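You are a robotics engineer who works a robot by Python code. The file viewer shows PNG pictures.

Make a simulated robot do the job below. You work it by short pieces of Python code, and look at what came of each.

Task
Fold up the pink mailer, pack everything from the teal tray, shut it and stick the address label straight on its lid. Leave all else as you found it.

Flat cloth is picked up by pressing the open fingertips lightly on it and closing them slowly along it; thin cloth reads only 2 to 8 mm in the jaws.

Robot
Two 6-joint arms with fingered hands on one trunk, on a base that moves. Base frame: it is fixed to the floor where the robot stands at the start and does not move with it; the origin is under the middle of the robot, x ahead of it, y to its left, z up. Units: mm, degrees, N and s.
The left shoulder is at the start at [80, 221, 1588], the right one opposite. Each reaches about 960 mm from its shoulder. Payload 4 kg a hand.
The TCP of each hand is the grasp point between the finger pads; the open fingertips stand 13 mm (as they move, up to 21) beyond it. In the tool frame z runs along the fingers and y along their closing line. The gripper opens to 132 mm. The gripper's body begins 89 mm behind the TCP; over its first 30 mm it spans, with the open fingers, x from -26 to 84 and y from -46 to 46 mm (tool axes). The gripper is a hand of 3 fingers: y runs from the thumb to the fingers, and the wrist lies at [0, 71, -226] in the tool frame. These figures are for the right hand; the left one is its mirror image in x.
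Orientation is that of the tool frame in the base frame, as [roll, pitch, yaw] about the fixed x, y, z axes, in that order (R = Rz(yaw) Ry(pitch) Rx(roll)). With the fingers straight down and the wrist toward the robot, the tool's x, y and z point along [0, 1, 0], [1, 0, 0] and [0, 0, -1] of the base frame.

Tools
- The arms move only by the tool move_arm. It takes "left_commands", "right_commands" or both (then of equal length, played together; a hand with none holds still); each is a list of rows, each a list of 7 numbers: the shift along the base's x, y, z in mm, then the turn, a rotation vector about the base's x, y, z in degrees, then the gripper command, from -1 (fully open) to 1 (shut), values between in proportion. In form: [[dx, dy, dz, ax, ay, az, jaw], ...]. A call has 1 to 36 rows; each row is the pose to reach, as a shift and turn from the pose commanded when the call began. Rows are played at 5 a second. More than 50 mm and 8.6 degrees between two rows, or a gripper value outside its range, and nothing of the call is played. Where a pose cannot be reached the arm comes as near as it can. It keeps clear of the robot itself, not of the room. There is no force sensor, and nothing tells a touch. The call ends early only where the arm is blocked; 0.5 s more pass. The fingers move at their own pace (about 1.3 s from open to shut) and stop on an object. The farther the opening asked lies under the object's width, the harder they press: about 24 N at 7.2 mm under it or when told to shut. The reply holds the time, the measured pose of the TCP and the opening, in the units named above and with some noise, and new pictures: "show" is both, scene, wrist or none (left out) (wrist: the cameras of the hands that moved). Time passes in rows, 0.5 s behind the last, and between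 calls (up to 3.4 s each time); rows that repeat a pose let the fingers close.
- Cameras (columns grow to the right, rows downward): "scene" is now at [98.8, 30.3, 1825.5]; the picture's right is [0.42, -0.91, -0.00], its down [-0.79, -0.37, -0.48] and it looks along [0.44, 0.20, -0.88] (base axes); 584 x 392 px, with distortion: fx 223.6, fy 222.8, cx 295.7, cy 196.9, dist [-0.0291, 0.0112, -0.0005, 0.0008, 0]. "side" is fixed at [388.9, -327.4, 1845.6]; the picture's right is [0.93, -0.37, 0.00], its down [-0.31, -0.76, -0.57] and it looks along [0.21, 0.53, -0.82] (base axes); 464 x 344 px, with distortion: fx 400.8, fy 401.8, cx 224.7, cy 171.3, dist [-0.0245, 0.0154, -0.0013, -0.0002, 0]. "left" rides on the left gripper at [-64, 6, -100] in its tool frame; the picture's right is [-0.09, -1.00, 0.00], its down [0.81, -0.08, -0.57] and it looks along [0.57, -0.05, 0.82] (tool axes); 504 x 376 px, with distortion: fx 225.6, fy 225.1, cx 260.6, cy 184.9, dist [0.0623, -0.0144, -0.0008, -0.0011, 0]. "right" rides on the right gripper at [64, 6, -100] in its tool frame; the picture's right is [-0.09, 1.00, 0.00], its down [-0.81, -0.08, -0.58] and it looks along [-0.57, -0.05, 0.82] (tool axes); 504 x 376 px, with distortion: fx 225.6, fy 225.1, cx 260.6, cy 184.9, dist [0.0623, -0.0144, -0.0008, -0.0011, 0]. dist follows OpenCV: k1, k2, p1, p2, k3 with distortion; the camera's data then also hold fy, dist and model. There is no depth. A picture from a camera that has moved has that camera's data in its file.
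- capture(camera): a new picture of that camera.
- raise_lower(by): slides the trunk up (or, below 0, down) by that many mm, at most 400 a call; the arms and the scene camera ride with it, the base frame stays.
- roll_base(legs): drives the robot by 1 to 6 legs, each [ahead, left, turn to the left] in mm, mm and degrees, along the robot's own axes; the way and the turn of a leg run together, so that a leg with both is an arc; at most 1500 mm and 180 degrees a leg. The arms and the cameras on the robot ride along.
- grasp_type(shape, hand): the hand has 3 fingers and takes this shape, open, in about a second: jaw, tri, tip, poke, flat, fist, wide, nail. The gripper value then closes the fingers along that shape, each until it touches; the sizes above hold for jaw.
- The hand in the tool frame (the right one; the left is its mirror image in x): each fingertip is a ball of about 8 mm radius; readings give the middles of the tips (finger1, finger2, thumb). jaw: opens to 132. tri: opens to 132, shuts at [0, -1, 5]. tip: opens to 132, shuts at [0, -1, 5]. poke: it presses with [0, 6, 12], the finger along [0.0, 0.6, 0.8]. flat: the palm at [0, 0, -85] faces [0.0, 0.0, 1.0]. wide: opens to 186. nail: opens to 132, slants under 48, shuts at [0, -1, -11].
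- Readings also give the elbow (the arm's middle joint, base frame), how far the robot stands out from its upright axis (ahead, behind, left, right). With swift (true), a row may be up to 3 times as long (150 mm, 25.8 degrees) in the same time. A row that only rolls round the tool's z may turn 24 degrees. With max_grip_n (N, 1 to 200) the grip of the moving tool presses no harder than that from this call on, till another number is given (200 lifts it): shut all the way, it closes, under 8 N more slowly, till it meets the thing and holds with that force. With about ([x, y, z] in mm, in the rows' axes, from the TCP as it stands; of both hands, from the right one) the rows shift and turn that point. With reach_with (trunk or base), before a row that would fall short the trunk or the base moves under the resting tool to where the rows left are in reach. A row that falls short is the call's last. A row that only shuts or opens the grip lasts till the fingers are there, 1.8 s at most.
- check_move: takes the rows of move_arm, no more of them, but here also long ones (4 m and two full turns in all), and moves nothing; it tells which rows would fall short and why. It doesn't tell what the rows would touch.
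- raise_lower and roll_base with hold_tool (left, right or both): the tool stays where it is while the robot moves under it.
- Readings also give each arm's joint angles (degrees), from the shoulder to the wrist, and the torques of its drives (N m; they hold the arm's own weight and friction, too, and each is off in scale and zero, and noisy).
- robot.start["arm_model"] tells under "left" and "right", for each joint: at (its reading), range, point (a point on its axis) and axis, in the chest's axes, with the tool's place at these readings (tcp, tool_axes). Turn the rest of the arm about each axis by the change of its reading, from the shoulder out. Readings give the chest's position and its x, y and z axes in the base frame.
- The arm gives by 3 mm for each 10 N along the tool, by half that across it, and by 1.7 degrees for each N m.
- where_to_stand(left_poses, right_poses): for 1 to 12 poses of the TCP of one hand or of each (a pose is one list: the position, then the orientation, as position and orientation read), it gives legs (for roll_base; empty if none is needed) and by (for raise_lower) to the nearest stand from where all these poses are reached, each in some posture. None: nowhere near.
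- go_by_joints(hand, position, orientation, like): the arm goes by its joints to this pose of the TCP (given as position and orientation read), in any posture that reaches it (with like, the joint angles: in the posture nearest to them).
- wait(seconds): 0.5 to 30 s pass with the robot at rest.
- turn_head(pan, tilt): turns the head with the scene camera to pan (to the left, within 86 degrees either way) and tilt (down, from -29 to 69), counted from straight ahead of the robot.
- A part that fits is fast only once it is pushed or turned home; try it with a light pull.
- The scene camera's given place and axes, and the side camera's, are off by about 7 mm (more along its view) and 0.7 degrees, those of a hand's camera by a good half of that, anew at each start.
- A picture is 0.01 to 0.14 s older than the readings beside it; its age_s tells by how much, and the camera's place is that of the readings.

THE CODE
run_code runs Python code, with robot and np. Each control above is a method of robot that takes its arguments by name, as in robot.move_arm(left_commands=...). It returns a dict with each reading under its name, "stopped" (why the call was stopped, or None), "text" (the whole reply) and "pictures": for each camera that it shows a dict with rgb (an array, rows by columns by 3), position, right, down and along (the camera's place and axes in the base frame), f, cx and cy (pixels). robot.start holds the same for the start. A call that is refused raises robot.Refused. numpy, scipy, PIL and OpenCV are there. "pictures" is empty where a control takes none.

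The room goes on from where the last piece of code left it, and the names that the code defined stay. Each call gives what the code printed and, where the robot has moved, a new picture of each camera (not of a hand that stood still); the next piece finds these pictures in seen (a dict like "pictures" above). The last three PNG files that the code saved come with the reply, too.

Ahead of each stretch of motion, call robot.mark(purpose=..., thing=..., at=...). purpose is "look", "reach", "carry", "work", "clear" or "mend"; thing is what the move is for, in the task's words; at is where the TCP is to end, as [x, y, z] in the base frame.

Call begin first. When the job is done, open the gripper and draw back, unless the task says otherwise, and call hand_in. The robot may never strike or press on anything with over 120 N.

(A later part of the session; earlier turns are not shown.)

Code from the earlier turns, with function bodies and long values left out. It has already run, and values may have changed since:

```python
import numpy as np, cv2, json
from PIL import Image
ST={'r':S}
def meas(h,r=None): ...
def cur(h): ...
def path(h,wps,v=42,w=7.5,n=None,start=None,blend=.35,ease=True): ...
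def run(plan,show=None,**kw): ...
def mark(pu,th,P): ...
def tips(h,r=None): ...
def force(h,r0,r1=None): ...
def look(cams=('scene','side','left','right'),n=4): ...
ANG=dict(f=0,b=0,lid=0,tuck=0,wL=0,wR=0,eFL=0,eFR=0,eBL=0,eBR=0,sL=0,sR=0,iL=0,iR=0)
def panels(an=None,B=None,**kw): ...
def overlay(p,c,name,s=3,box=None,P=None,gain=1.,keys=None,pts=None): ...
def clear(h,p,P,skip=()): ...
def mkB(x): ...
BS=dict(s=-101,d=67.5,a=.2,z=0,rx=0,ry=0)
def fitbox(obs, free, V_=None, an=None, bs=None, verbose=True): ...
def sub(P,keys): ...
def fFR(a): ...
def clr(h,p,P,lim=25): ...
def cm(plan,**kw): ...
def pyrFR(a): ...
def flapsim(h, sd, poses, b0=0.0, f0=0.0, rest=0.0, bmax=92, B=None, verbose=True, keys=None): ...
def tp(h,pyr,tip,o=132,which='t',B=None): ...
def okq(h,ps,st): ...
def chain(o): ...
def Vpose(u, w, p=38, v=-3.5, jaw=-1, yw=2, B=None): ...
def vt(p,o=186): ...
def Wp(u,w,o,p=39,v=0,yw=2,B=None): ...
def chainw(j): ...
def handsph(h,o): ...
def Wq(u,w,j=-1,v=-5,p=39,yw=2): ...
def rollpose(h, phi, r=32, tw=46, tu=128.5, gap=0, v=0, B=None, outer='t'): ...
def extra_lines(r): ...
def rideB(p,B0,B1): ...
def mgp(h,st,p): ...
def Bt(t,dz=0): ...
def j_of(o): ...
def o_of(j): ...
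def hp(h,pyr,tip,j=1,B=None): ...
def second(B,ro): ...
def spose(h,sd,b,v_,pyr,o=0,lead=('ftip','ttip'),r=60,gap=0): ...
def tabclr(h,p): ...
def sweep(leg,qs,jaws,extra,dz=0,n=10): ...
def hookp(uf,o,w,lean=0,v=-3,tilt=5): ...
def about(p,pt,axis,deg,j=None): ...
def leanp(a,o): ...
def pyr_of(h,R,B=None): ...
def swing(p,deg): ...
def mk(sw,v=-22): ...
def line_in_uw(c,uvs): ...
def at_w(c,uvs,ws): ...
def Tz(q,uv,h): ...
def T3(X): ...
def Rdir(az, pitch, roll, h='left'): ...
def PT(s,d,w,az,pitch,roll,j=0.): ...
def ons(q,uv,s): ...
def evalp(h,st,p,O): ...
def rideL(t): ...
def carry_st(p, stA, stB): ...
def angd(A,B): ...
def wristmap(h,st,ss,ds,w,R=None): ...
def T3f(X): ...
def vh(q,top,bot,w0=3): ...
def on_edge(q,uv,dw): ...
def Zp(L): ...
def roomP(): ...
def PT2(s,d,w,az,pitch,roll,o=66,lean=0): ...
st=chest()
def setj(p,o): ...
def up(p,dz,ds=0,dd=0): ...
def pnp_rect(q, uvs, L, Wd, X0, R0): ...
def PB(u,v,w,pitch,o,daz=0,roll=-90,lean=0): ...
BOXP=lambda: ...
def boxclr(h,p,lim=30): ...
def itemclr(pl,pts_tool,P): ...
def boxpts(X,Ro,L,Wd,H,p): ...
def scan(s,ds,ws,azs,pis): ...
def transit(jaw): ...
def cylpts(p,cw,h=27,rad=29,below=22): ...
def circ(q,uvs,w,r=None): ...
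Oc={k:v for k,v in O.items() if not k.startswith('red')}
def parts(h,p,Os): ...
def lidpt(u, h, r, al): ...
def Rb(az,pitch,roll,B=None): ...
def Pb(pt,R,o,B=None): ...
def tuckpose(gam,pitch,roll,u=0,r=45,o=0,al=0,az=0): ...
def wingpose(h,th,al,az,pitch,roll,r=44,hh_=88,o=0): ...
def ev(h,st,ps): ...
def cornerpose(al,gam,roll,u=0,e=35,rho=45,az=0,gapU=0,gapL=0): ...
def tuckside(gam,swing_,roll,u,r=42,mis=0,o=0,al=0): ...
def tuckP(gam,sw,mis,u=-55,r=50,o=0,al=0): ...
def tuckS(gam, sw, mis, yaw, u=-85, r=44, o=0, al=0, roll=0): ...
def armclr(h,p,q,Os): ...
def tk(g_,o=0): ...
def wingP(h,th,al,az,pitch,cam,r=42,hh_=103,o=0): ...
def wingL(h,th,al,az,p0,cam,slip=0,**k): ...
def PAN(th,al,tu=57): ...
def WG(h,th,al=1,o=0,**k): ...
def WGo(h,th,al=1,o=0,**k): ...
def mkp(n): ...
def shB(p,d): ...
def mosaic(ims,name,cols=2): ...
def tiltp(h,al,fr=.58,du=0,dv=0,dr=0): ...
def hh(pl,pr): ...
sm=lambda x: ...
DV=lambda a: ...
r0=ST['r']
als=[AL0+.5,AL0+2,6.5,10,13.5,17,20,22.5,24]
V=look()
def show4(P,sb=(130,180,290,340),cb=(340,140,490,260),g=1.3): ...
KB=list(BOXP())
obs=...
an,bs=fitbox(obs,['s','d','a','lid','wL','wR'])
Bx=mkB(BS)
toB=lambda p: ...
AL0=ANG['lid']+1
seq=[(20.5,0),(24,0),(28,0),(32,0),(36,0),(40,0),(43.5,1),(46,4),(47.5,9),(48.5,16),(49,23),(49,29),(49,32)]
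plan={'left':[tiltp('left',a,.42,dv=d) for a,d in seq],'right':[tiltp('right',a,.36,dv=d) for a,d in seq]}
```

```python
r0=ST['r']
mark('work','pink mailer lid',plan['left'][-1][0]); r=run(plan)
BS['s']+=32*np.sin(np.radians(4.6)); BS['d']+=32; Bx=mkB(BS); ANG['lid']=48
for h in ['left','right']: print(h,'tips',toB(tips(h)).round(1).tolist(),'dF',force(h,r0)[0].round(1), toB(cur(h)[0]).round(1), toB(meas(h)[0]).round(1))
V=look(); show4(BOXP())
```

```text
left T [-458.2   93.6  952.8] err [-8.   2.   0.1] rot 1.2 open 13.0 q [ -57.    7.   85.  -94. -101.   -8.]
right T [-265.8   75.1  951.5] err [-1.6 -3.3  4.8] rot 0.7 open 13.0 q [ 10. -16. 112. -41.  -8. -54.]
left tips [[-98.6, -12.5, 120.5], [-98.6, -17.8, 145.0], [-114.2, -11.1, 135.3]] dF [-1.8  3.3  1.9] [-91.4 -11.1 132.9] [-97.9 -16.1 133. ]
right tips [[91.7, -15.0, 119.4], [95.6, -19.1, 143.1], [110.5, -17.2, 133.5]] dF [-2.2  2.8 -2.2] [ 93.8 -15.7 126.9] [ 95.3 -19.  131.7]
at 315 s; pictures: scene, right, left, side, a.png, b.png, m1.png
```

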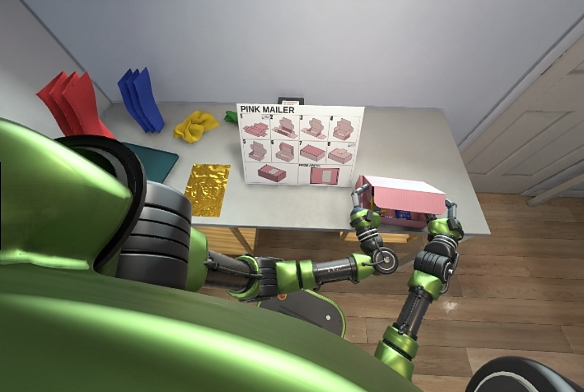

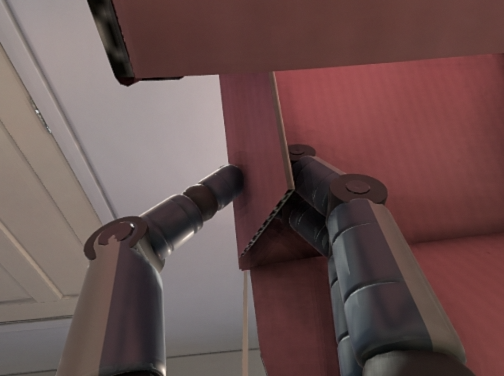

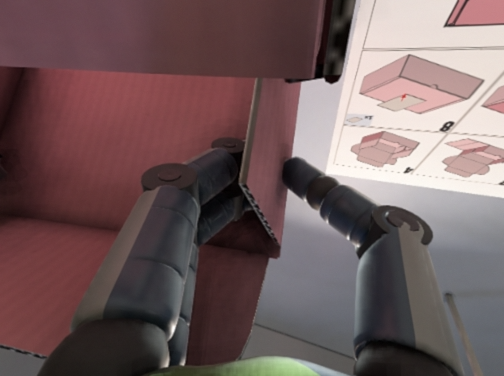

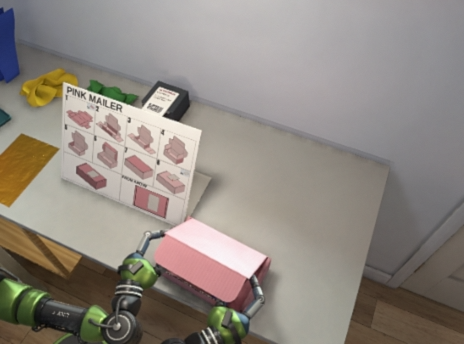

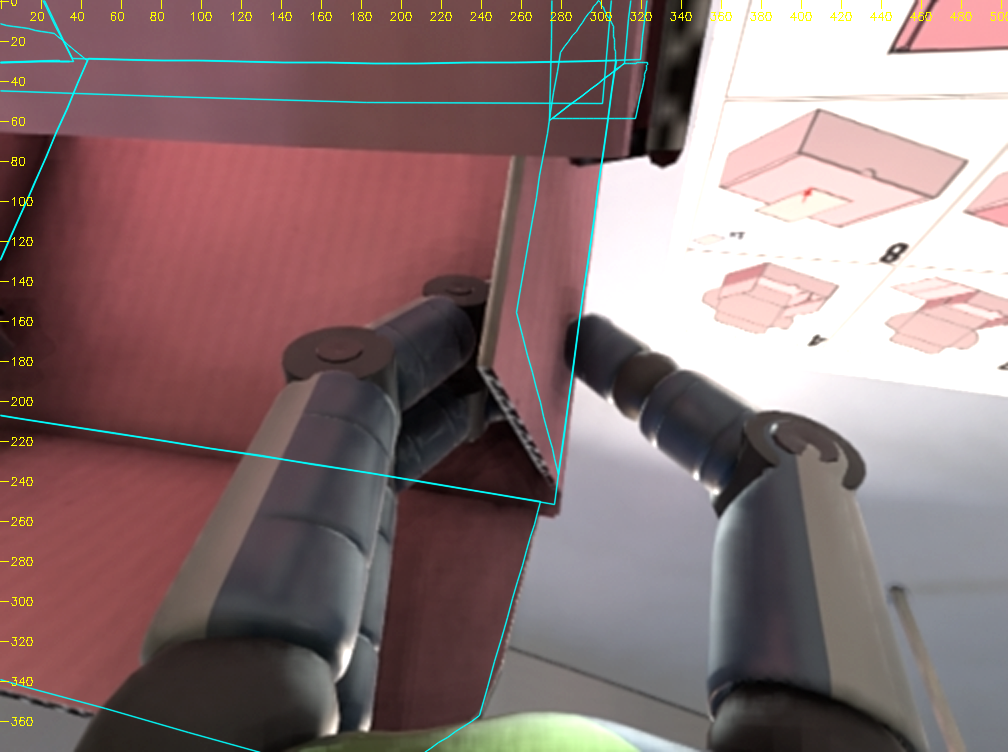

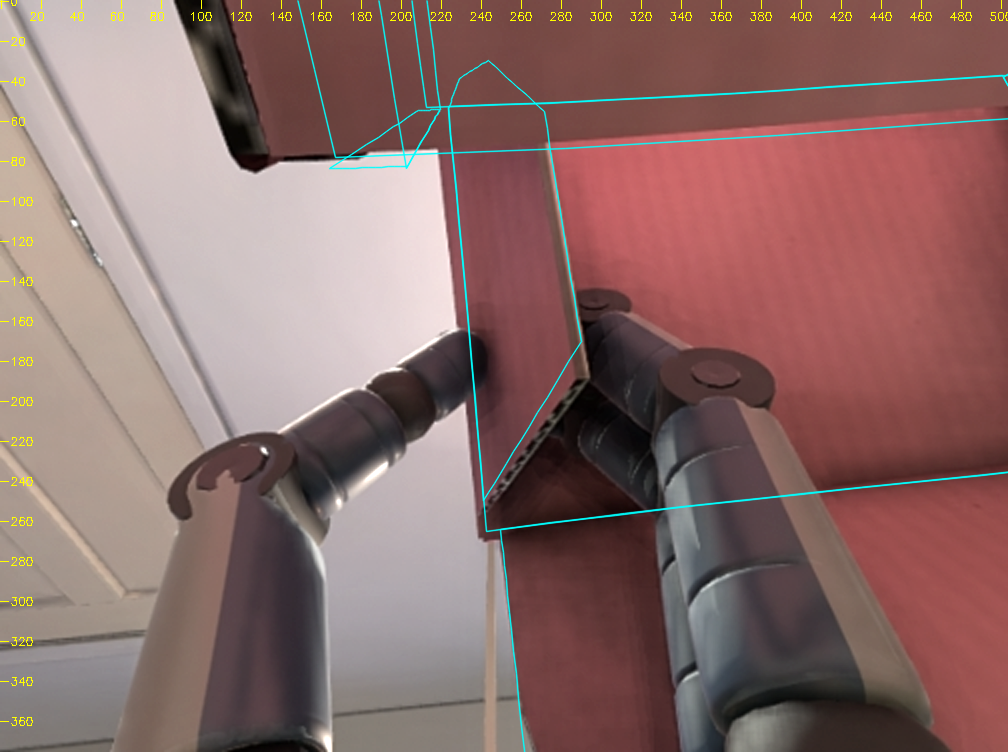

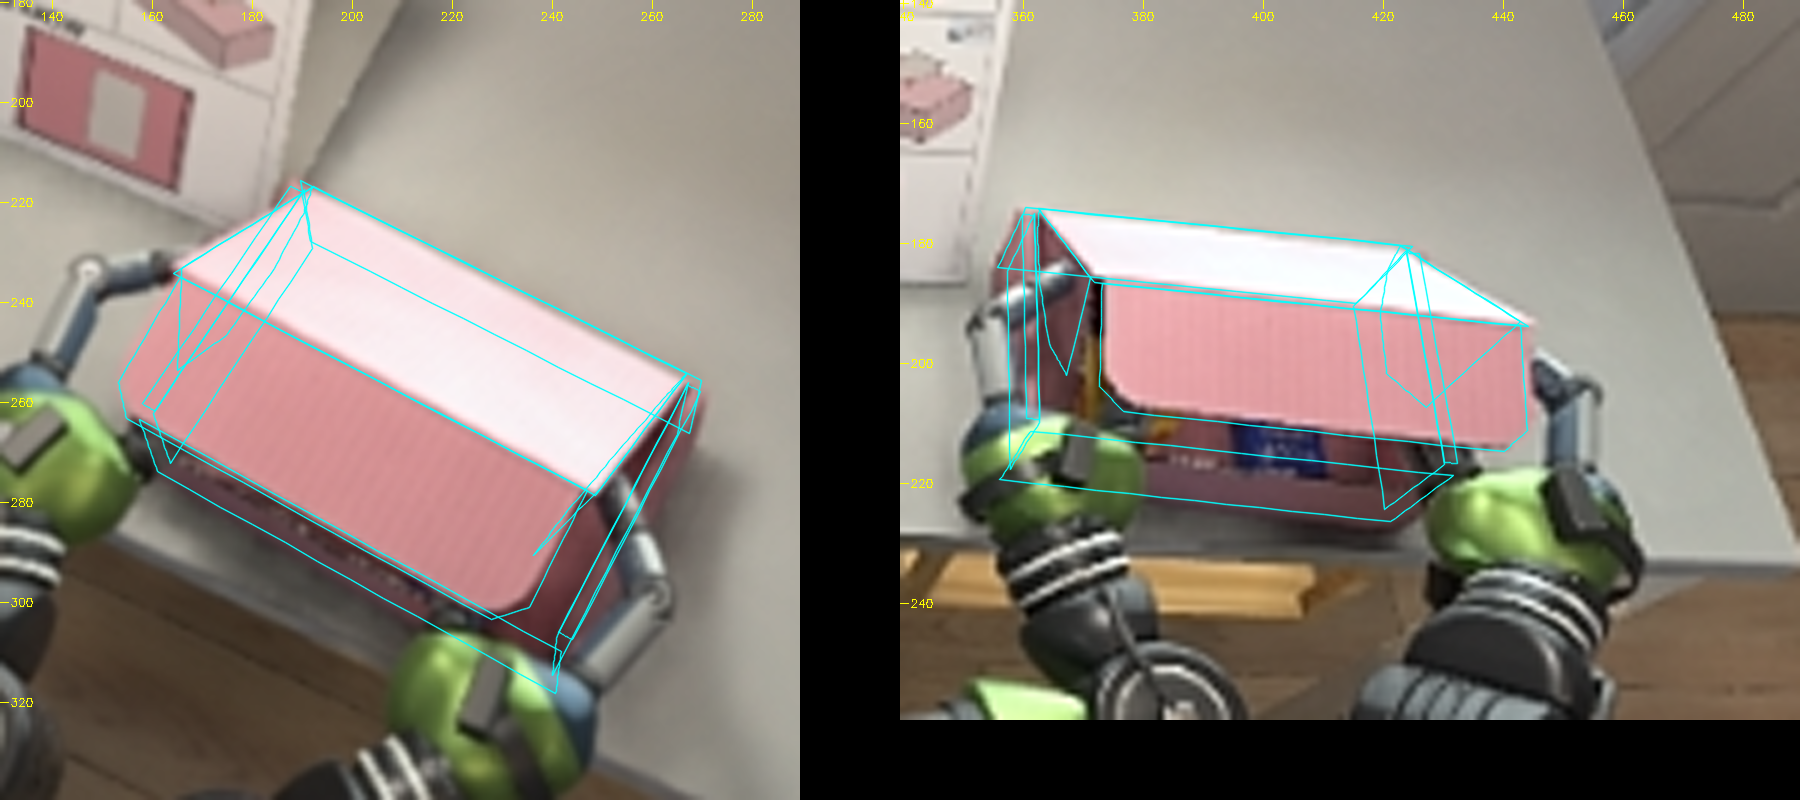

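```python
obs=[('side','lid',2,(249.5,278)),('side','lid',3,(164,233.5)),('scene','lid',3,(371,185.3)),('scene','lid',2,(445.5,193)),('scene','f',1,(421.5,228.3)),('scene','tL',1,(358.7,174.6)),('scene','lid',0,(362.5,174.3)),('side','lid',1,(267.5,254.5)),
     ('left','lid',3,(279,257)),('right','lid',2,(239.5,270)),('left','wL',4,(242,184)),('right','wR',4,(292,188)),('left','f',3,(314,77)),('right','f',2,(135,77)),('left','f',(2,3),(100,69)),('right','f',(2,3),(400,62)),
     ('scene','tuck',(3,4),(400,210.3)),('side','tuck',(3,4),(190,280))]
an,bs=fitbox(obs,['s','d','a','lid','wL','wR','tuck'])
an2,bs2=fitbox(obs,['s','d','a','lid','wL','wR','tuck','z','rx','ry'])
ANG.update(an); BS.update(bs); Bx=mkB(BS); toB=lambda p:(np.array(p)-Bx.p([0,0,0]))@Bx.R
for h in ['left','right']: print(h,'tips',toB(tips(h)).round(1).tolist())
show4(BOXP())
```

```text
{'s': '-359.8±1.1', 'd': '97.2±1.2', 'a': '-4.6±0.6', 'lid': '45.0±0.6', 'wL': '98.7±2.3', 'wR': '108.7±2.2', 'tuck': '75.6±12.3'} rms 0.68 max 1.9
{'s': '-361.6±1.3', 'd': '97.8±2.2', 'a': '-4.8±0.5', 'lid': '45.3±0.7', 'wL': '99.3±2.1', 'wR': '108.2±2.2', 'tuck': '74.7±12.9', 'z': '0.9±1.2', 'rx': '0.0±0.8', 'ry': '0.9±0.4'} rms 0.58 max 2.5
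left tips [[-98.5, -7.8, 120.5], [-98.5, -13.2, 145.0], [-114.1, -6.4, 135.3]]
right tips [[91.8, -10.5, 119.4], [95.6, -14.6, 143.1], [110.6, -12.7, 133.5]]
at 315 s; pictures: a.png, b.png, m1.png
```

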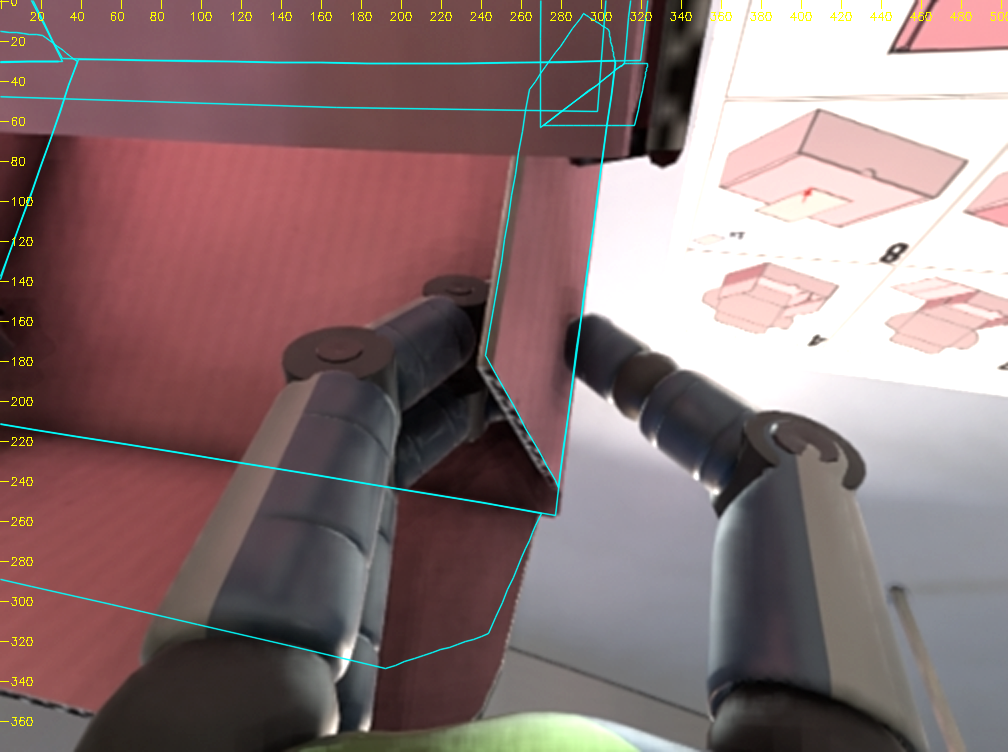

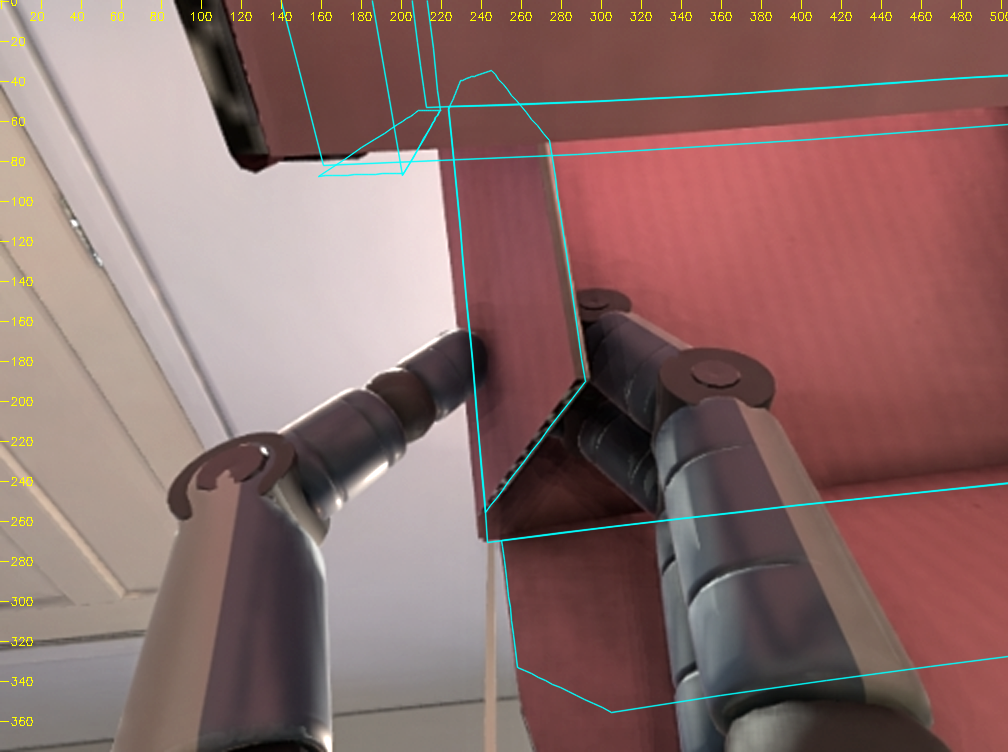

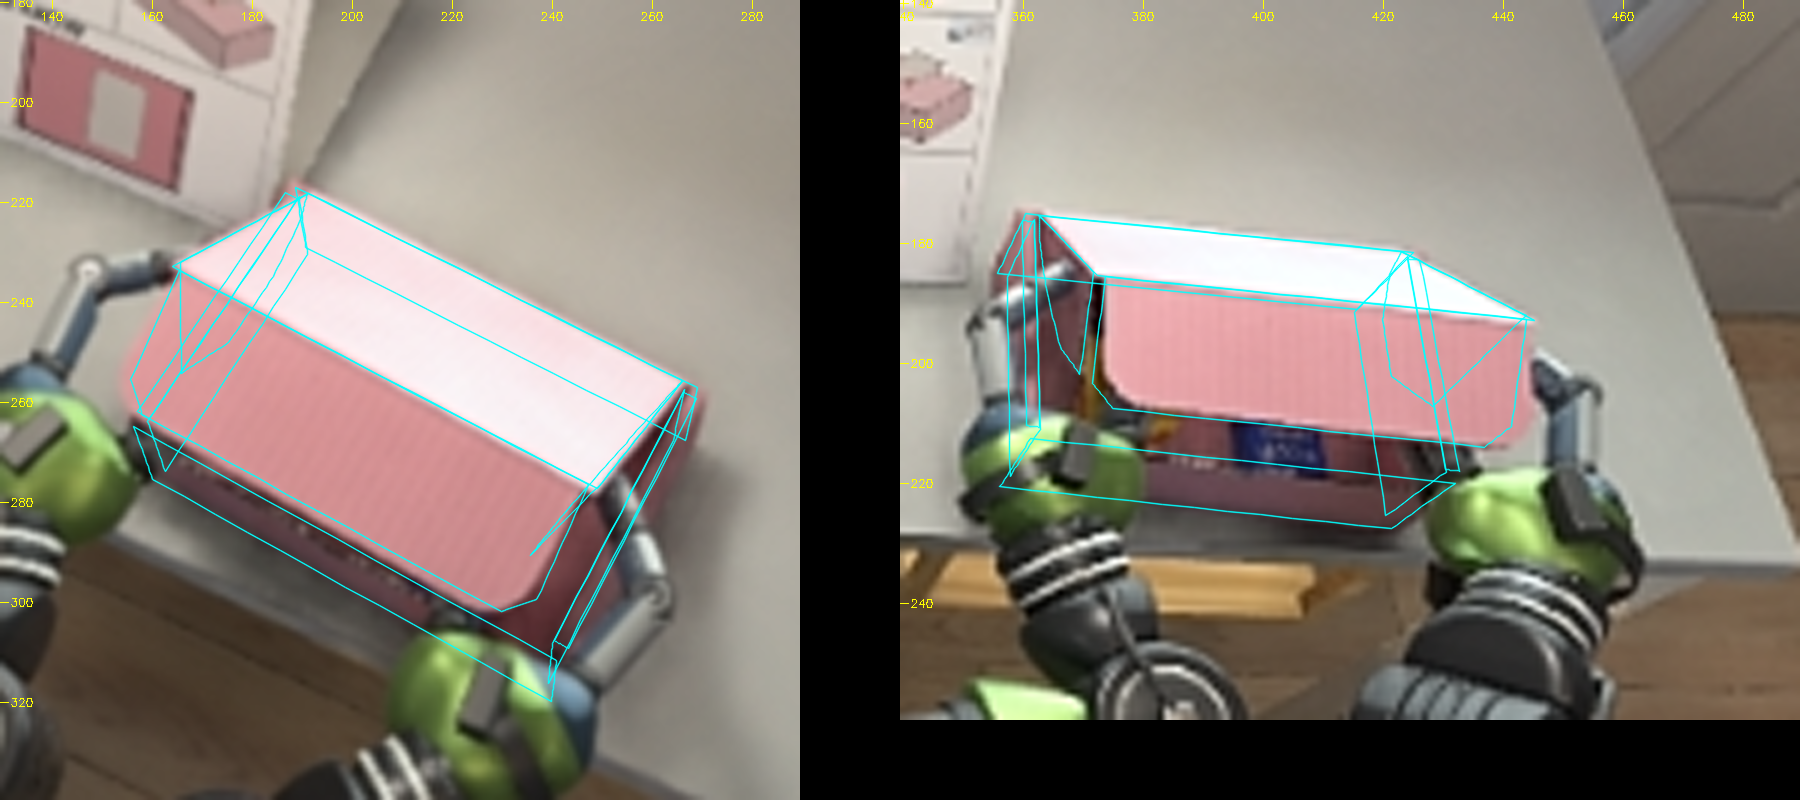

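```python
ANG['tuck']=52; BS['s']=-360.5; Bx=mkB(BS)
KB2=['f','lid','tuck','tL','tR','wL','wR','b']
for e,rho in [(30,42),(20,48),(15,52)]:
  for az in [0,-15,15]:
    out=[]
    for al,gam in [(46,52),(46,70),(48,85),(52,100),(58,108),(64,108),(70,106)]:
        p,pit=cornerpose(al,gam,180,-10,e,rho,az)
        m,q=ev('left',st,[p]); c=clr('left',p,sub(PAN(90,al,gam),KB2),12)
        out.append((round(pit),round(o_of(p[2])),m[0],min(c.values()) if c else 12))
    print(e,rho,az,out)
p,pit=cornerpose(46,52,180,-10,30,42,0); print(ev('left',st,[p]), ST['r']['left_joint angles'],hh(p,cur('right')))
for u in [10,30,60]:
  for az in [60,90]:
    print(u,az,[(pt,evalp('right',st,Pb([u,88,50],Rb(az,pt,0),0),Oc)[0]) for pt in (30,45,60,75,90)],[(pt,evalp('right',st,Pb([u,88,50],Rb(az,pt,90),0),Oc)[0]) for pt in (45,60,75,90)],[(pt,evalp('right',st,Pb([u,88,50],Rb(az,pt,-90),0),Oc)[0]) for pt in (45,60,75,90)])
```

```text
30 42 0 [(104, 57, -99, 0), (93, 54, -99, 0), (82, 50, -99, 0), (69, 45, 25, 0), (58, 42, 31, 0), (52, 42, 33, 0), (48, 43, 34, 0)]
30 42 -15 [(104, 57, -99, -2), (93, 54, -99, -2), (82, 50, -99, -2), (69, 45, -99, -2), (58, 42, -99, -2), (52, 42, -99, -2), (48, 43, -99, -2)]
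30 42 15 [(104, 57, 12, -2), (93, 54, 18, -2), (82, 50, 25, -2), (69, 45, 35, -2), (58, 42, 42, -2), (52, 42, 45, -2), (48, 43, 46, -2)]
20 48 0 [(98, 54, -99, 0), (85, 52, -99, 0), (73, 49, -99, 0), (58, 45, 30, 0), (46, 43, 34, 0), (40, 43, 34, 0), (35, 44, 34, -4)]
20 48 -15 [(98, 54, -99, -2), (85, 52, -99, -2), (73, 49, -99, -2), (58, 45, -99, -2), (46, 43, -99, -2), (40, 43, -99, -2), (35, 44, -99, -5)]
20 48 15 [(98, 54, 14, -2), (85, 52, 22, -2), (73, 49, 31, -2), (58, 45, 41, -2), (46, 43, 46, -2), (40, 43, 46, -2), (35, 44, 45, -5)]
15 52 0 [(95, 54, -99, 0), (81, 53, -99, 0), (68, 50, -99, 0), (52, 48, 32, 0), (39, 46, 34, 0), (33, 46, 34, 0), (29, 46, 33, -8)]
15 52 -15 [(95, 54, -99, -2), (81, 53, -99, -2), (68, 50, -99, -2), (52, 48, -99, -2), (39, 46, -99, -2), (33, 46, -99, -3), (29, 46, -99, -7)]
15 52 15 [(95, 54, 15, -2), (81, 53, 24, -2), (68, 50, 34, -2), (52, 48, 42, -2), (39, 46, 46, -2), (33, 46, 44, -3), (29, 46, 43, -7)]
([-99], array([[ -40,   40,   84,  -23, -108, -133]])) [-57.2, 7.3, 0.0, 85.1, -94.4, -101.2, -8.1] (52, 'ftip', np.float64(8.0), 'flink', np.float64(9.5), array([  2., -75., 182.]), array([ 55., -62., 140.]))
10 60 [(30, 17), (45, 10), (60, 5), (75, 1), (90, 0)] [(45, -10), (60, -12), (75, -14), (90, -14)] [(45, 9), (60, 14), (75, 16), (90, 15)]
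10 90 [(30, 19), (45, 15), (60, 13), (75, 13), (90, 14)] [(45, -99), (60, -99), (75, -13), (90, -16)] [(45, 5), (60, 2), (75, 1), (90, 0)]
30 60 [(30, 17), (45, 11), (60, 6), (75, 2), (90, 0)] [(45, -9), (60, -12), (75, -14), (90, -14)] [(45, 7), (60, 12), (75, 13), (90, 14)]
30 90 [(30, 21), (45, 16), (60, 14), (75, 14), (90, 15)] [(45, -99), (60, -99), (75, -11), (90, -15)] [(45, 7), (60, 4), (75, 3), (90, 3)]
60 60 [(30, 17), (45, 12), (60, 7), (75, 4), (90, 2)] [(45, -8), (60, -11), (75, -13), (90, -12)] [(45, 3), (60, 8), (75, 10), (90, 11)]
60 90 [(30, 25), (45, 18), (60, 16), (75, 16), (90, 17)] [(45, -99), (60, -99), (75, -99), (90, -12)] [(45, 11), (60, 8), (75, 6), (90, 6)]
at 315 s; pictures: none, as the robot has not moved
```

```python
LP=[cornerpose(al,gam,180,0,25,45,az)[0] for al,gam,az in [(46,52,18),(48,85,15),(58,108,8),(68,107,5)]]
print(ev('left',st,LP))
res=[]
Ps=[sub(PAN(90,al,gam),['lid','tuck','tR','wR','b','sR'] if 'sR' in panels() else ['lid','tuck','tR','wR','b']) for al,gam in [(46,52),(68,107)]]
print(list(panels()))
for u in [40,70,95]:
  for az in [0,30,60,90,110]:
    for pt in [20,35,50,65,80,95]:
      for roll in [0,45,-45,-90,-135,90,180]:
        p=Pb([u,90,50],Rb(az,pt,roll),0); m,c,nm=evalp('right',st,p,Oc)
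        if m<12 or c<10: continue
        tp_=np.array([toB(p[0]+p[1]@np.array(t)) for t in [(12,8,5),(-12,8,5),(0,-9,4)]]); p=shB(p,[0,87-tp_[:,1].min(),0])
        cc=[clear('right',p,P) for P in Ps]; cmin=min(min(v for k,v in c_.items() if k!='b') for c_ in cc); cb=cc[0]['b']
        if cmin>6 and cb>-3: res.append((m,u,az,pt,roll,round(cmin),round(cb),min(hh(l,p)[0] for l in LP)))
for r_ in sorted(res,reverse=True)[:40]: print(r_)
```

```text
([15, 28, 38, 38], array([[ -38,   31,   99,  -16,  -99, -123],
       [ -48,   23,  104,  -39,  -86, -123],
       [ -58,   17,   96,  -71,  -76, -111],
       [ -62,   16,   88,  -84,  -77, -101]]))
['base', 'f', 'eFL', 'eFR', 'b', 'eBL', 'eBR', 'lid', 'wL', 'wR', 'tuck', 'sL', 'tL', 'iL', 'sR', 'tR', 'iR']
at 315 s; pictures: none, as the robot has not moved
```

```python
res=[]
Ps=[sub(PAN(90,al,gam),['lid','tuck','tR','wR','b','sR']) for al,gam in [(46,52),(58,108),(68,107)]]
for u in [40,70,95]:
  for az in [0,30,60,90,110,130]:
    for pt in [20,35,50,65,80,95]:
      for roll in [0,45,-45,-90,-135,90,135,180]:
        p=Pb([u,90,45],Rb(az,pt,roll),0)
        tp_=np.array([toB(p[0]+p[1]@np.array(t)) for t in [(12,8,5),(-12,8,5),(0,-9,4)]]); p=shB(p,[0,87-tp_[:,1].min(),0])
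        m,c,nm=evalp('right',st,p,Oc)
        if m<5 or c<5: continue
        cc=[clear('right',p,P) for P in Ps]
        res.append((round(cc[0]['b']),m,u,az,pt,roll,[round(min(v for k,v in c_.items() if k!='b')) for c_ in cc]))
for r_ in sorted(res,reverse=True)[:40]: print(r_)
c,r_,nm=handsph('right',0); print([(n,np.round(x).tolist(),float(y)) for n,x,y in zip(nm,c,r_)])
```

```text
(1, 24, 40, 90, 35, 0, [-1, 1, 1])
(1, 23, 95, 90, 50, 0, [2, 2, 2])
(1, 21, 95, 90, 80, 0, [1, 1, 1])
(1, 21, 95, 90, 65, 0, [1, 1, 1])
(1, 21, 70, 90, 50, 0, [2, 2, 2])
(1, 21, 70, 90, 35, 0, [1, 1, 1])
(1, 20, 95, 130, 95, 45, [0, 1, 1])
(1, 20, 95, 0, 95, -90, [3, 3, 3])
(1, 19, 70, 90, 80, 0, [1, 1, 1])
(1, 19, 70, 90, 65, 0, [1, 1, 1])
(1, 19, 40, 90, 50, 0, [-8, 2, 2])
(1, 18, 70, 130, 95, 45, [0, 1, 1])
(1, 18, 70, 0, 95, -90, [3, 3, 3])
(1, 17, 95, 130, 80, 45, [6, 6, 6])
(1, 17, 40, 130, 65, 45, [8, 8, 8])
(1, 17, 40, 90, 80, 0, [1, 1, 1])
(1, 17, 40, 90, 65, 0, [1, 1, 1])
(1, 16, 95, 30, 80, -45, [-9, 1, 1])
(1, 16, 40, 130, 95, 45, [0, 1, 1])
(1, 16, 40, 0, 95, -90, [3, 3, 3])
(1, 15, 70, 130, 80, 45, [6, 6, 6])
(1, 13, 95, 30, 95, -45, [4, 4, 4])
(1, 13, 40, 130, 80, 45, [6, 6, 6])
(1, 11, 95, 130, 80, -135, [0, 0, 0])
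(1, 11, 70, 30, 95, -45, [3, 3, 3])
(1, 9, 70, 130, 80, -135, [2, 2, 2])
(1, 9, 40, 130, 80, -135, [1, 1, 1])
(1, 9, 40, 30, 95, -45, [3, 3, 3])
(1, 7, 95, 90, 95, 180, [1, 1, 1])
(1, 7, 95, 90, 80, 180, [1, 1, 1])
(1, 7, 95, 0, 95, 90, [2, 2, 2])
(1, 6, 70, 0, 95, 90, [3, 3, 3])
(1, 6, 40, 0, 95, 90, [3, 3, 3])
(0, 27, 70, 110, 50, 0, [0, 0, 0])
(0, 26, 40, 110, 50, 0, [0, 0, 0])
(0, 22, 95, 90, 95, 0, [0, 0, 0])
(0, 20, 70, 90, 95, 0, [0, 0, 0])
(0, 18, 40, 90, 95, 0, [0, 0, 0])
(0, 7, 70, 90, 95, 180, [0, 0, 0])
(0, 7, 40, 90, 95, 180, [0, 0, 0])
[('flink', [12.0, 32.0, -90.0], 10.5), ('flink', [12.0, 35.0, -79.0], 10.5), ('flink', [12.0, 38.0, -68.0], 10.5), ('flink', [12.0, 42.0, -57.0], 10.5), ('flink', [12.0, 45.0, -46.0], 9.5), ('flink', [12.0, 42.0, -38.0], 9.5), ('flink', [12.0, 38.0, -30.0], 9.5), ('flink', [12.0, 34.0, -22.0], 9.5), ('flink', [12.0, 31.0, -14.0], 8.5), ('flink', [12.0, 25.0, -9.0], 8.5), ('flink', [12.0, 20.0, -4.0], 8.5), ('flink', [12.0, 14.0, 0.0], 8.5), ('ftip', [12.0, 8.0, 5.0], 8.0), ('flink', [-12.0, 32.0, -90.0], 10.5), ('flink', [-12.0, 35.0, -79.0], 10.5), ('flink', [-12.0, 38.0, -68.0], 10.5), ('flink', [-12.0, 42.0, -57.0], 10.5), ('flink', [-12.0, 45.0, -46.0], 9.5), ('flink', [-12.0, 42.0, -38.0], 9.5), ('flink', [-12.0, 38.0, -30.0], 9.5), ('flink', [-12.0, 34.0, -22.0], 9.5), ('flink', [-12.0, 31.0, -14.0], 8.5), ('flink', [-12.0, 25.0, -9.0], 8.5), ('flink', [-12.0, 20.0, -4.0], 8.5), ('flink', [-12.0, 14.0, 0.0], 8.5), ('ftip', [-12.0, 8.0, 5.0], 8.0), ('tlink', [0.0, -32.0, -90.0], 10.5), ('tlink', [0.0, -35.0, -79.0], 10.5), ('tlink', [0.0, -38.0, -68.0], 10.5), ('tlink', [0.0, -42.0, -57.0], 10.5), ('tlink', [0.0, -45.0, -46.0], 9.5), ('tlink', [0.0, -42.0, -38.0], 9.5), ('tlink', [0.0, -38.0, -30.0], 9.5), ('tlink', [0.0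, -34.0, -22.0], 9.5), ('tlink', [0.0, -31.0, -14.0], 8.5), ('tlink', [0.0, -25.0, -9.0], 8.5), ('tlink', [0.0, -20.0, -4.0], 8.5), ('tlink', [0.0, -14.0, 0.0], 8.5), ('ttip', [0.0, -8.0, 5.0], 8.0), ('palm', [0.0, -20.0, -112.0], 28.0), ('palm', [0.0, 0.0, -112.0], 28.0), ('palm', [0.0, 20.0, -112.0], 28.0), ('body', [0.0, 12.0, -150.0], 45.0), ('body', [0.0, 35.0, -180.0], 40.0), ('cam', [70.0, 6.0, -106.0], 17.0), ('cam', [42.0, 6.0, -118.0], 10.0), ('wrist', [0.0, 71.0, -226.0], 62.0)]
at 315 s; pictures: none, as the robot has not moved
```

```python
def backstop(u,az,pt,roll,w=45,gap=0,o=0):
    p=Pb([u,90,w],Rb(az,pt,roll),o)
    tp_=np.array([toB(p[0]+p[1]@np.array(t)) for t in [(12,8+o/2,5),(-12,8+o/2,5),(0,-9-o/2,4)]]); return shB(p,[0,78.5+8+gap-tp_[:,1].min(),0])
res=[]
for u in [40,60]:
  for az in [90,100,110,120]:
    for pt in [25,35,50,65]:
      for roll in [0,15,30,-20]:
        p=backstop(u,az,pt,roll); m,c,nm=evalp('right',st,p,Oc)
        if m<14 or c<8: continue
        cc=[clear('right',p,P) for P in Ps]; cm_=min(min(v for k,v in c_.items() if k!='b') for c_ in cc)
        if cm_<4: continue
        res.append((m,u,az,pt,roll,round(cm_),round(cc[0]['b']),c,min(hh(l,p)[0] for l in LP),ev('right',st,[p])[1][0].tolist()))
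for r_ in sorted(res,reverse=True)[:30]: print(r_)
```

```text
(20, 60, 100, 50, 15, 5, 1, 183, -25, [2, 54, 32, -4, -94, -108])
(18, 60, 120, 65, 30, 5, 1, 171, -52, [-4, 52, 39, -21, -97, -109])
(18, 40, 100, 50, 15, 5, 1, 163, -41, [1, 51, 37, -4, -97, -107])
(16, 40, 120, 65, 30, 5, 1, 151, -58, [-6, 50, 41, -21, -98, -108])
(15, 60, 100, 65, 15, 4, 1, 173, -81, [-2, 45, 52, -17, -99, -105])
(14, 60, 110, 65, 30, 7, 1, 172, -53, [-3, 51, 41, -20, -101, -100])
(14, 40, 100, 65, 15, 4, 1, 154, -91, [-4, 44, 54, -17, -101, -103])
at 315 s; pictures: none, as the robot has not moved
```

```python
UG=-20
def CG(al,gam,az,gU=0,gL=0,e=None,rho=None,u=None):
    t=np.clip((gam-52)/58,0,1)
    return cornerpose(al,gam,180,UG if u is None else u,28-5*t if e is None else e,46-3*t if rho is None else rho,az,gU,gL)[0]
L0=cur('left'); R0=cur('right')
g0=CG(46,52,18,-1.5,3)
pre=setj(shB(CG(46,52,18,4,6),[-8,-6,26]),o_of(g0[2])+8)
wl=[setj(shB(L0,[-15,-6,0]),50)+(.2,), setj(shB(L0,[-28,-66,-4]),52), Pb([-142,-135,150],Rb(-17,24,108),54), Pb([-105,-112,222],Rb(-22,62,142),62), pre+(.4,), g0]
pl=path('left',wl,v=38,w=8)
# the first rows open the jaw before the hand draws out
first=[setj(shB(L0,[-5,0,0]),18),setj(shB(L0,[-11,-2,0]),36),setj(shB(L0,[-15,-6,0]),50)]
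pl=first+path('left',wl[1:],v=38,w=8,start=first[-1])
pr=[shB(R0,[min(9,3.2*(i+1)),0,0]) for i in range(len(pl))]
print(len(pl)); PB_=sub(PAN(90,46,52),KB2+['sL'])
m,q=ev('left',st,pl)
for i,p in enumerate(pl): print(i,toB(p[0]).round(0),round(o_of(p[2])),m[i],q[i].tolist(),clr('left',p,PB_,14),evalp('left',st,p,Oc)[1:],hh(p,pr[i])[0])
print(cm({'left':pl,'right':pr}).split('\n')[0])
```

```text
22
0 [-96.  -6. 133.] 18 15 [-56, 7, 85, -94, -100, -9] {'lid': -2, 'tuck': 14, 'wL': -8} (116, 'card/ttip') 10
1 [-102.   -8.  133.] 36 15 [-56, 6, 87, -94, -100, -9] {'lid': 2, 'wL': 6} (113, 'card/ttip') 15
2 [-106.  -12.  133.] 50 14 [-57, 5, 88, -94, -100, -9] {'lid': 6} (114, 'card/ttip') 18
3 [-110.  -32.  132.] 51 12 [-59, 4, 89, -94, -102, -10] {} (130, 'card/ttip') 13
4 [-118.  -66.  130.] 52 8 [-64, 2, 92, -94, -107, -12] {} (159, 'card/ttip') 4
5 [-126.  -94.  136.] 53 6 [-68, -1, 100, -93, -109, -22] {} (184, 'card/ttip') 6
6 [-134. -113.  143.] 53 4 [-70, -2, 106, -92, -110, -33] {} (203, 'card/ttip') 12
7 [-138. -127.  150.] 54 4 [-71, -3, 111, -91, -111, -44] {} (218, 'card/ttip') 26
8 [-137. -132.  160.] 55 5 [-71, -3, 116, -89, -109, -54] {} (225, 'card/ttip') 45
9 [-134. -133.  170.] 56 8 [-70, -2, 119, -87, -107, -65] {} (229, 'card/ttip') 66
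10 [-129. -130.  180.] 57 10 [-69, 0, 122, -84, -105, -75] {} (231, 'card/ttip') 74
11 [-124. -126.  191.] 58 12 [-67, 2, 124, -80, -103, -86] {} (231, 'card/ttip') 82
12 [-119. -123.  201.] 59 13 [-64, 5, 125, -76, -102, -96] {} (232, 'card/ttip') 94
13 [-112. -118.  211.] 60 13 [-62, 9, 126, -71, -102, -106] {} (231, 'card/ttip') 103
14 [-104. -111.  218.] 62 12 [-59, 13, 126, -65, -103, -114] {} (226, 'card/ttip') 116
15 [ -92. -102.  221.] 63 10 [-55, 16, 124, -57, -104, -121] {} (219, 'card/ttip') 116
16 [-79. -90. 220.] 64 9 [-50, 20, 122, -47, -105, -124] {} (209, 'card/ttip') 115
17 [-65. -77. 217.] 65 8 [-45, 23, 118, -37, -106, -125] {} (199, 'card/ttip') 115
18 [-50. -64. 213.] 66 8 [-41, 26, 113, -27, -107, -125] {} (191, 'card/tlink') 112
19 [-36. -51. 207.] 66 8 [-37, 29, 107, -18, -106, -125] {} (183, 'card/tlink') 99
20 [-25. -43. 191.] 62 10 [-35, 31, 102, -13, -104, -125] {'lid': 7, 'tuck': 12} (175, 'card/tlink') 82
21 [-22. -41. 179.] 59 12 [-35, 30, 100, -12, -102, -124] {'lid': -1, 'tuck': 0} (170, 'card/tlink') 72
every row is in reach
at 315 s; pictures: scene, side
```

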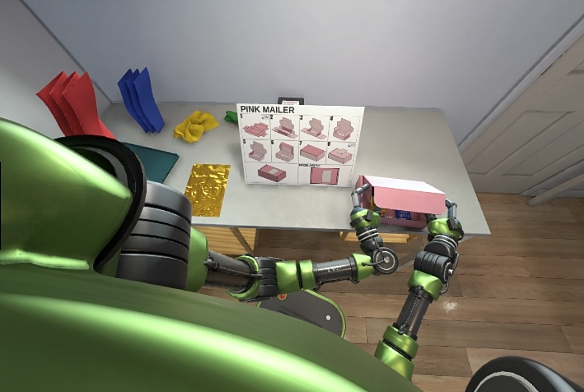

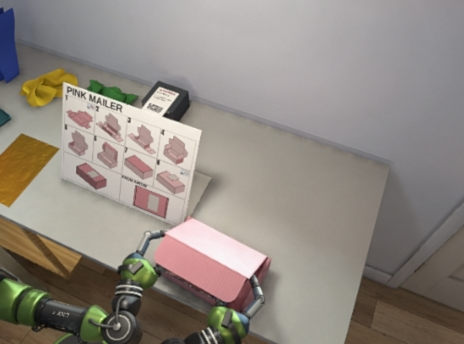

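```python
g0=CG(46,52,24,-1.5,3)
pre=setj(shB(CG(46,52,24,4,6),[-6,-3,16]),o_of(g0[2])+8)
wl=[Pb([-120,-72,129],Rb(-18,2,91),52), Pb([-142,-135,150],Rb(-28,22,108),54), Pb([-105,-112,222],Rb(-36,58,140),62), pre]
pl=first+path('left',wl,v=40,w=8,start=first[-1])
pr=[shB(R0,[min(9,3.2*(i+1)),0,0]) for i in range(len(pl))]
m,q=ev('left',st,pl); print(len(pl),m); print([min(list(clr('left',p,PB_,30).values())+[30]) for p in pl]); print([hh(p,pr[i])[0] for i,p in enumerate(pl)], min(evalp('left',st,p,Oc)[1] for p in pl))
plan={'left':pl,'right':pr}
assert 'every row is in reach' in cm(plan) and min(m)>=8
r0=ST['r']; mark('reach','pink mailer lid',pl[-1][0]); r=run(plan)
for h in ['left','right']: print(h,'tips',toB(tips(h)).round(1).tolist(), toB(cur(h)[0]).round(1), toB(meas(h)[0]).round(1))
V=look(); ANG.update(wL=90,wR=92); show4(BOXP())
```

```text
21 [15, 15, 14, 13, 11, 11, 12, 13, 16, 19, 19, 17, 15, 14, 15, 17, 17, 15, 13, 13, 13]
[-8, 2, 6, 15, 17, 16, 23, 30, 30, 30, 30, 30, 30, 30, 30, 30, 30, 19, 13, 14, 15]
[10, 15, 18, 17, 17, 27, 39, 54, 70, 85, 96, 101, 109, 119, 119, 118, 115, 115, 105, 95, 90] 113
left T [-393.7   55.5 1017.8] err [-2.2  0.4 -0.5] rot 0.1 open 65.1 q [ -34.   27.  108.  -10. -102. -122.]
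right T [-259.    76.   949.2] err [-1.9 -0.6  2.5] rot 0.2 open 10.1 q [ 11. -16. 111. -30.  -7. -65.]
left tips [[-39.1, -86.4, 198.1], [-16.6, -83.7, 207.5], [-28.2, -4.4, 184.5]] [-28.  -42.7 198.5] [-29.8 -44.2 198. ]
right tips [[99.3, -9.1, 117.1], [100.3, -12.7, 140.6], [114.9, -10.1, 129.7]] [103.6 -11.1 126.9] [102.9 -13.  129.4]
at 320 s; pictures: scene, right, left, side, a.png, b.png, m1.png
```

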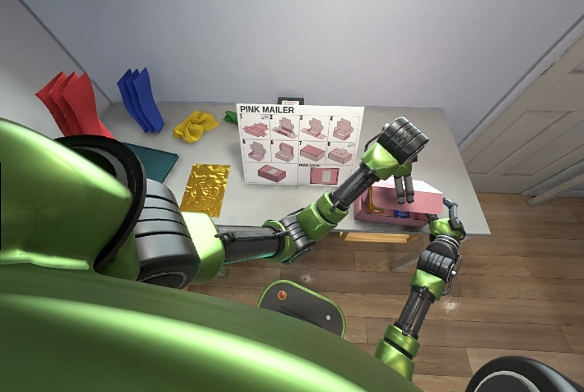

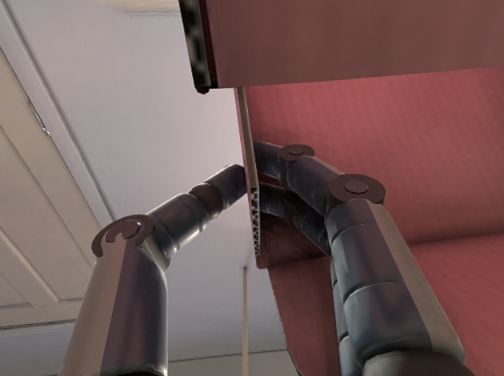

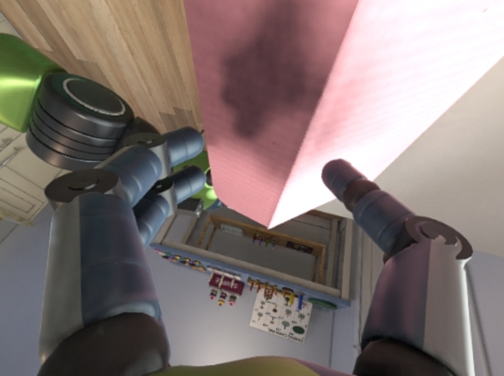

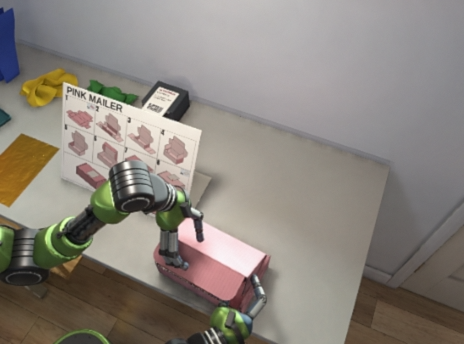

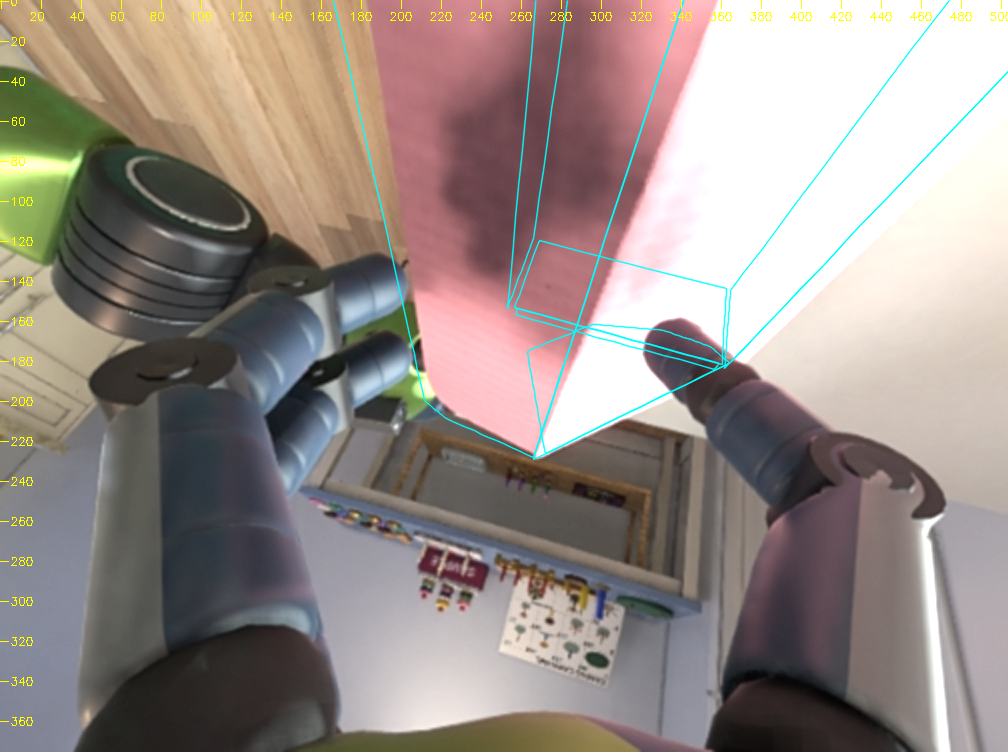

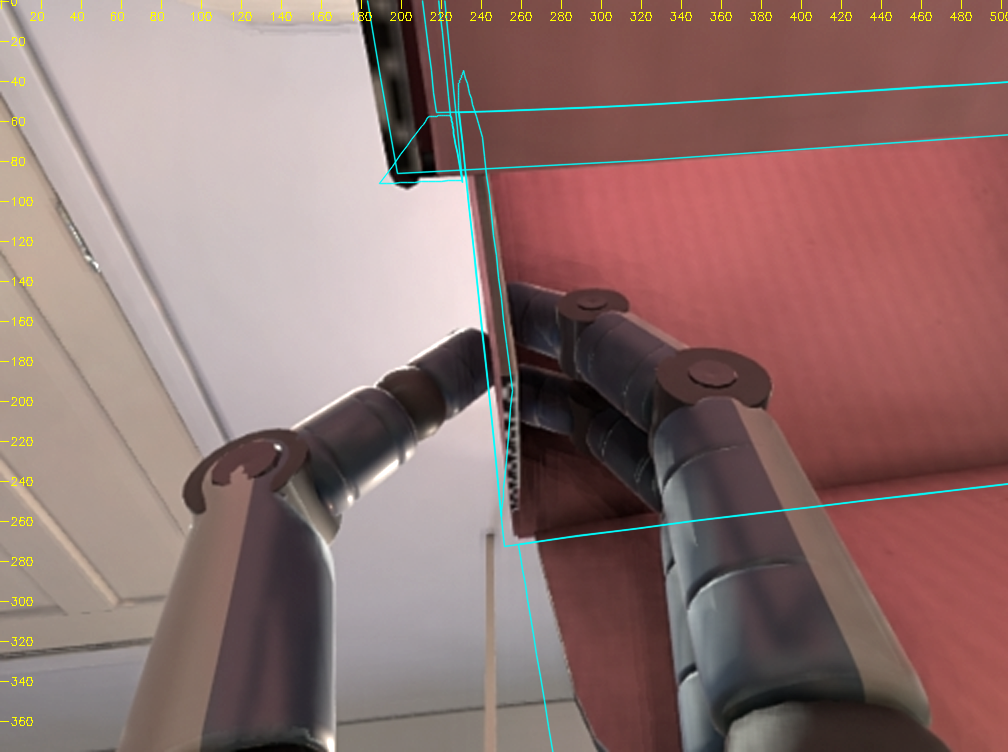

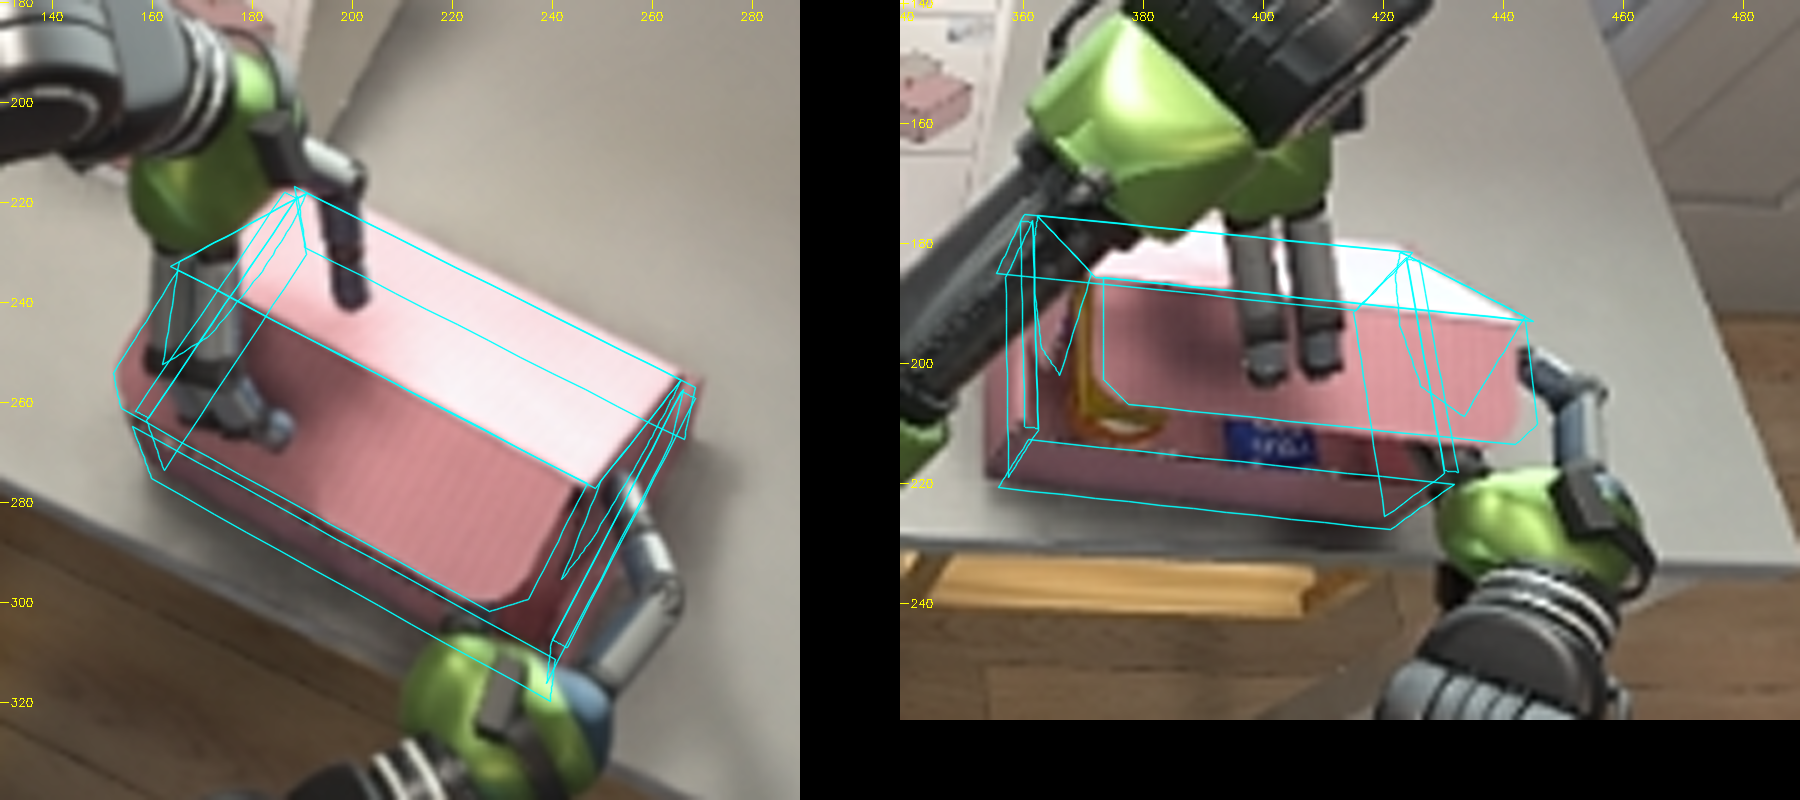

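```python
obs=[('side','lid',2,(247.8,277.5)),('scene','lid',3,(370,183.7)),('scene','lid',2,(444,192.8)),('scene','f',1,(419,228)),('scene','f',3,(353.8,212.5)),('scene','f',0,(354,219.3)),('side','lid',1,(267.3,254)),('scene','lid',1,(424,180.5)),
     ('left','lid',2,(269,227)),('left','lid',(2,3),(350,17)),('left','lid',(2,3),(311,115)),('right','lid',2,(257,268)),('right','wR',4,(256,188)),('right','f',2,(218,87)),('right','f',(2,3),(400,75)),
     ('left','tuck',(3,4),(188,25)),('left','tuck',(3,4),(203,130)),('scene','tuck',(3,4),(400,209.5)),('right','tuck',(1,2),(284,330))]
an,bs=fitbox(obs,['s','d','a','lid','wR','tuck'])
ANG.update(an); BS.update(bs); Bx=mkB(BS); toB=lambda p:(np.array(p)-Bx.p([0,0,0]))@Bx.R
for h in ['left','right']: print(h,'tips',toB(tips(h)).round(1).tolist())
show4(BOXP(),g=1.0)
```

```text
{'s': '-363.1±1.2', 'd': '101.7±1.1', 'a': '-5.8±0.5', 'lid': '45.9±0.6', 'wR': '88.6±1.8', 'tuck': '53.8±2.5'} rms 0.94 max 4.4
left tips [[-34.1, -91.5, 198.1], [-11.7, -88.3, 207.5], [-25.0, -9.3, 184.5]]
right tips [[102.6, -11.2, 117.1], [103.6, -14.8, 140.6], [118.2, -11.9, 129.7]]
at 320 s; pictures: a.png, b.png, m1.png
```

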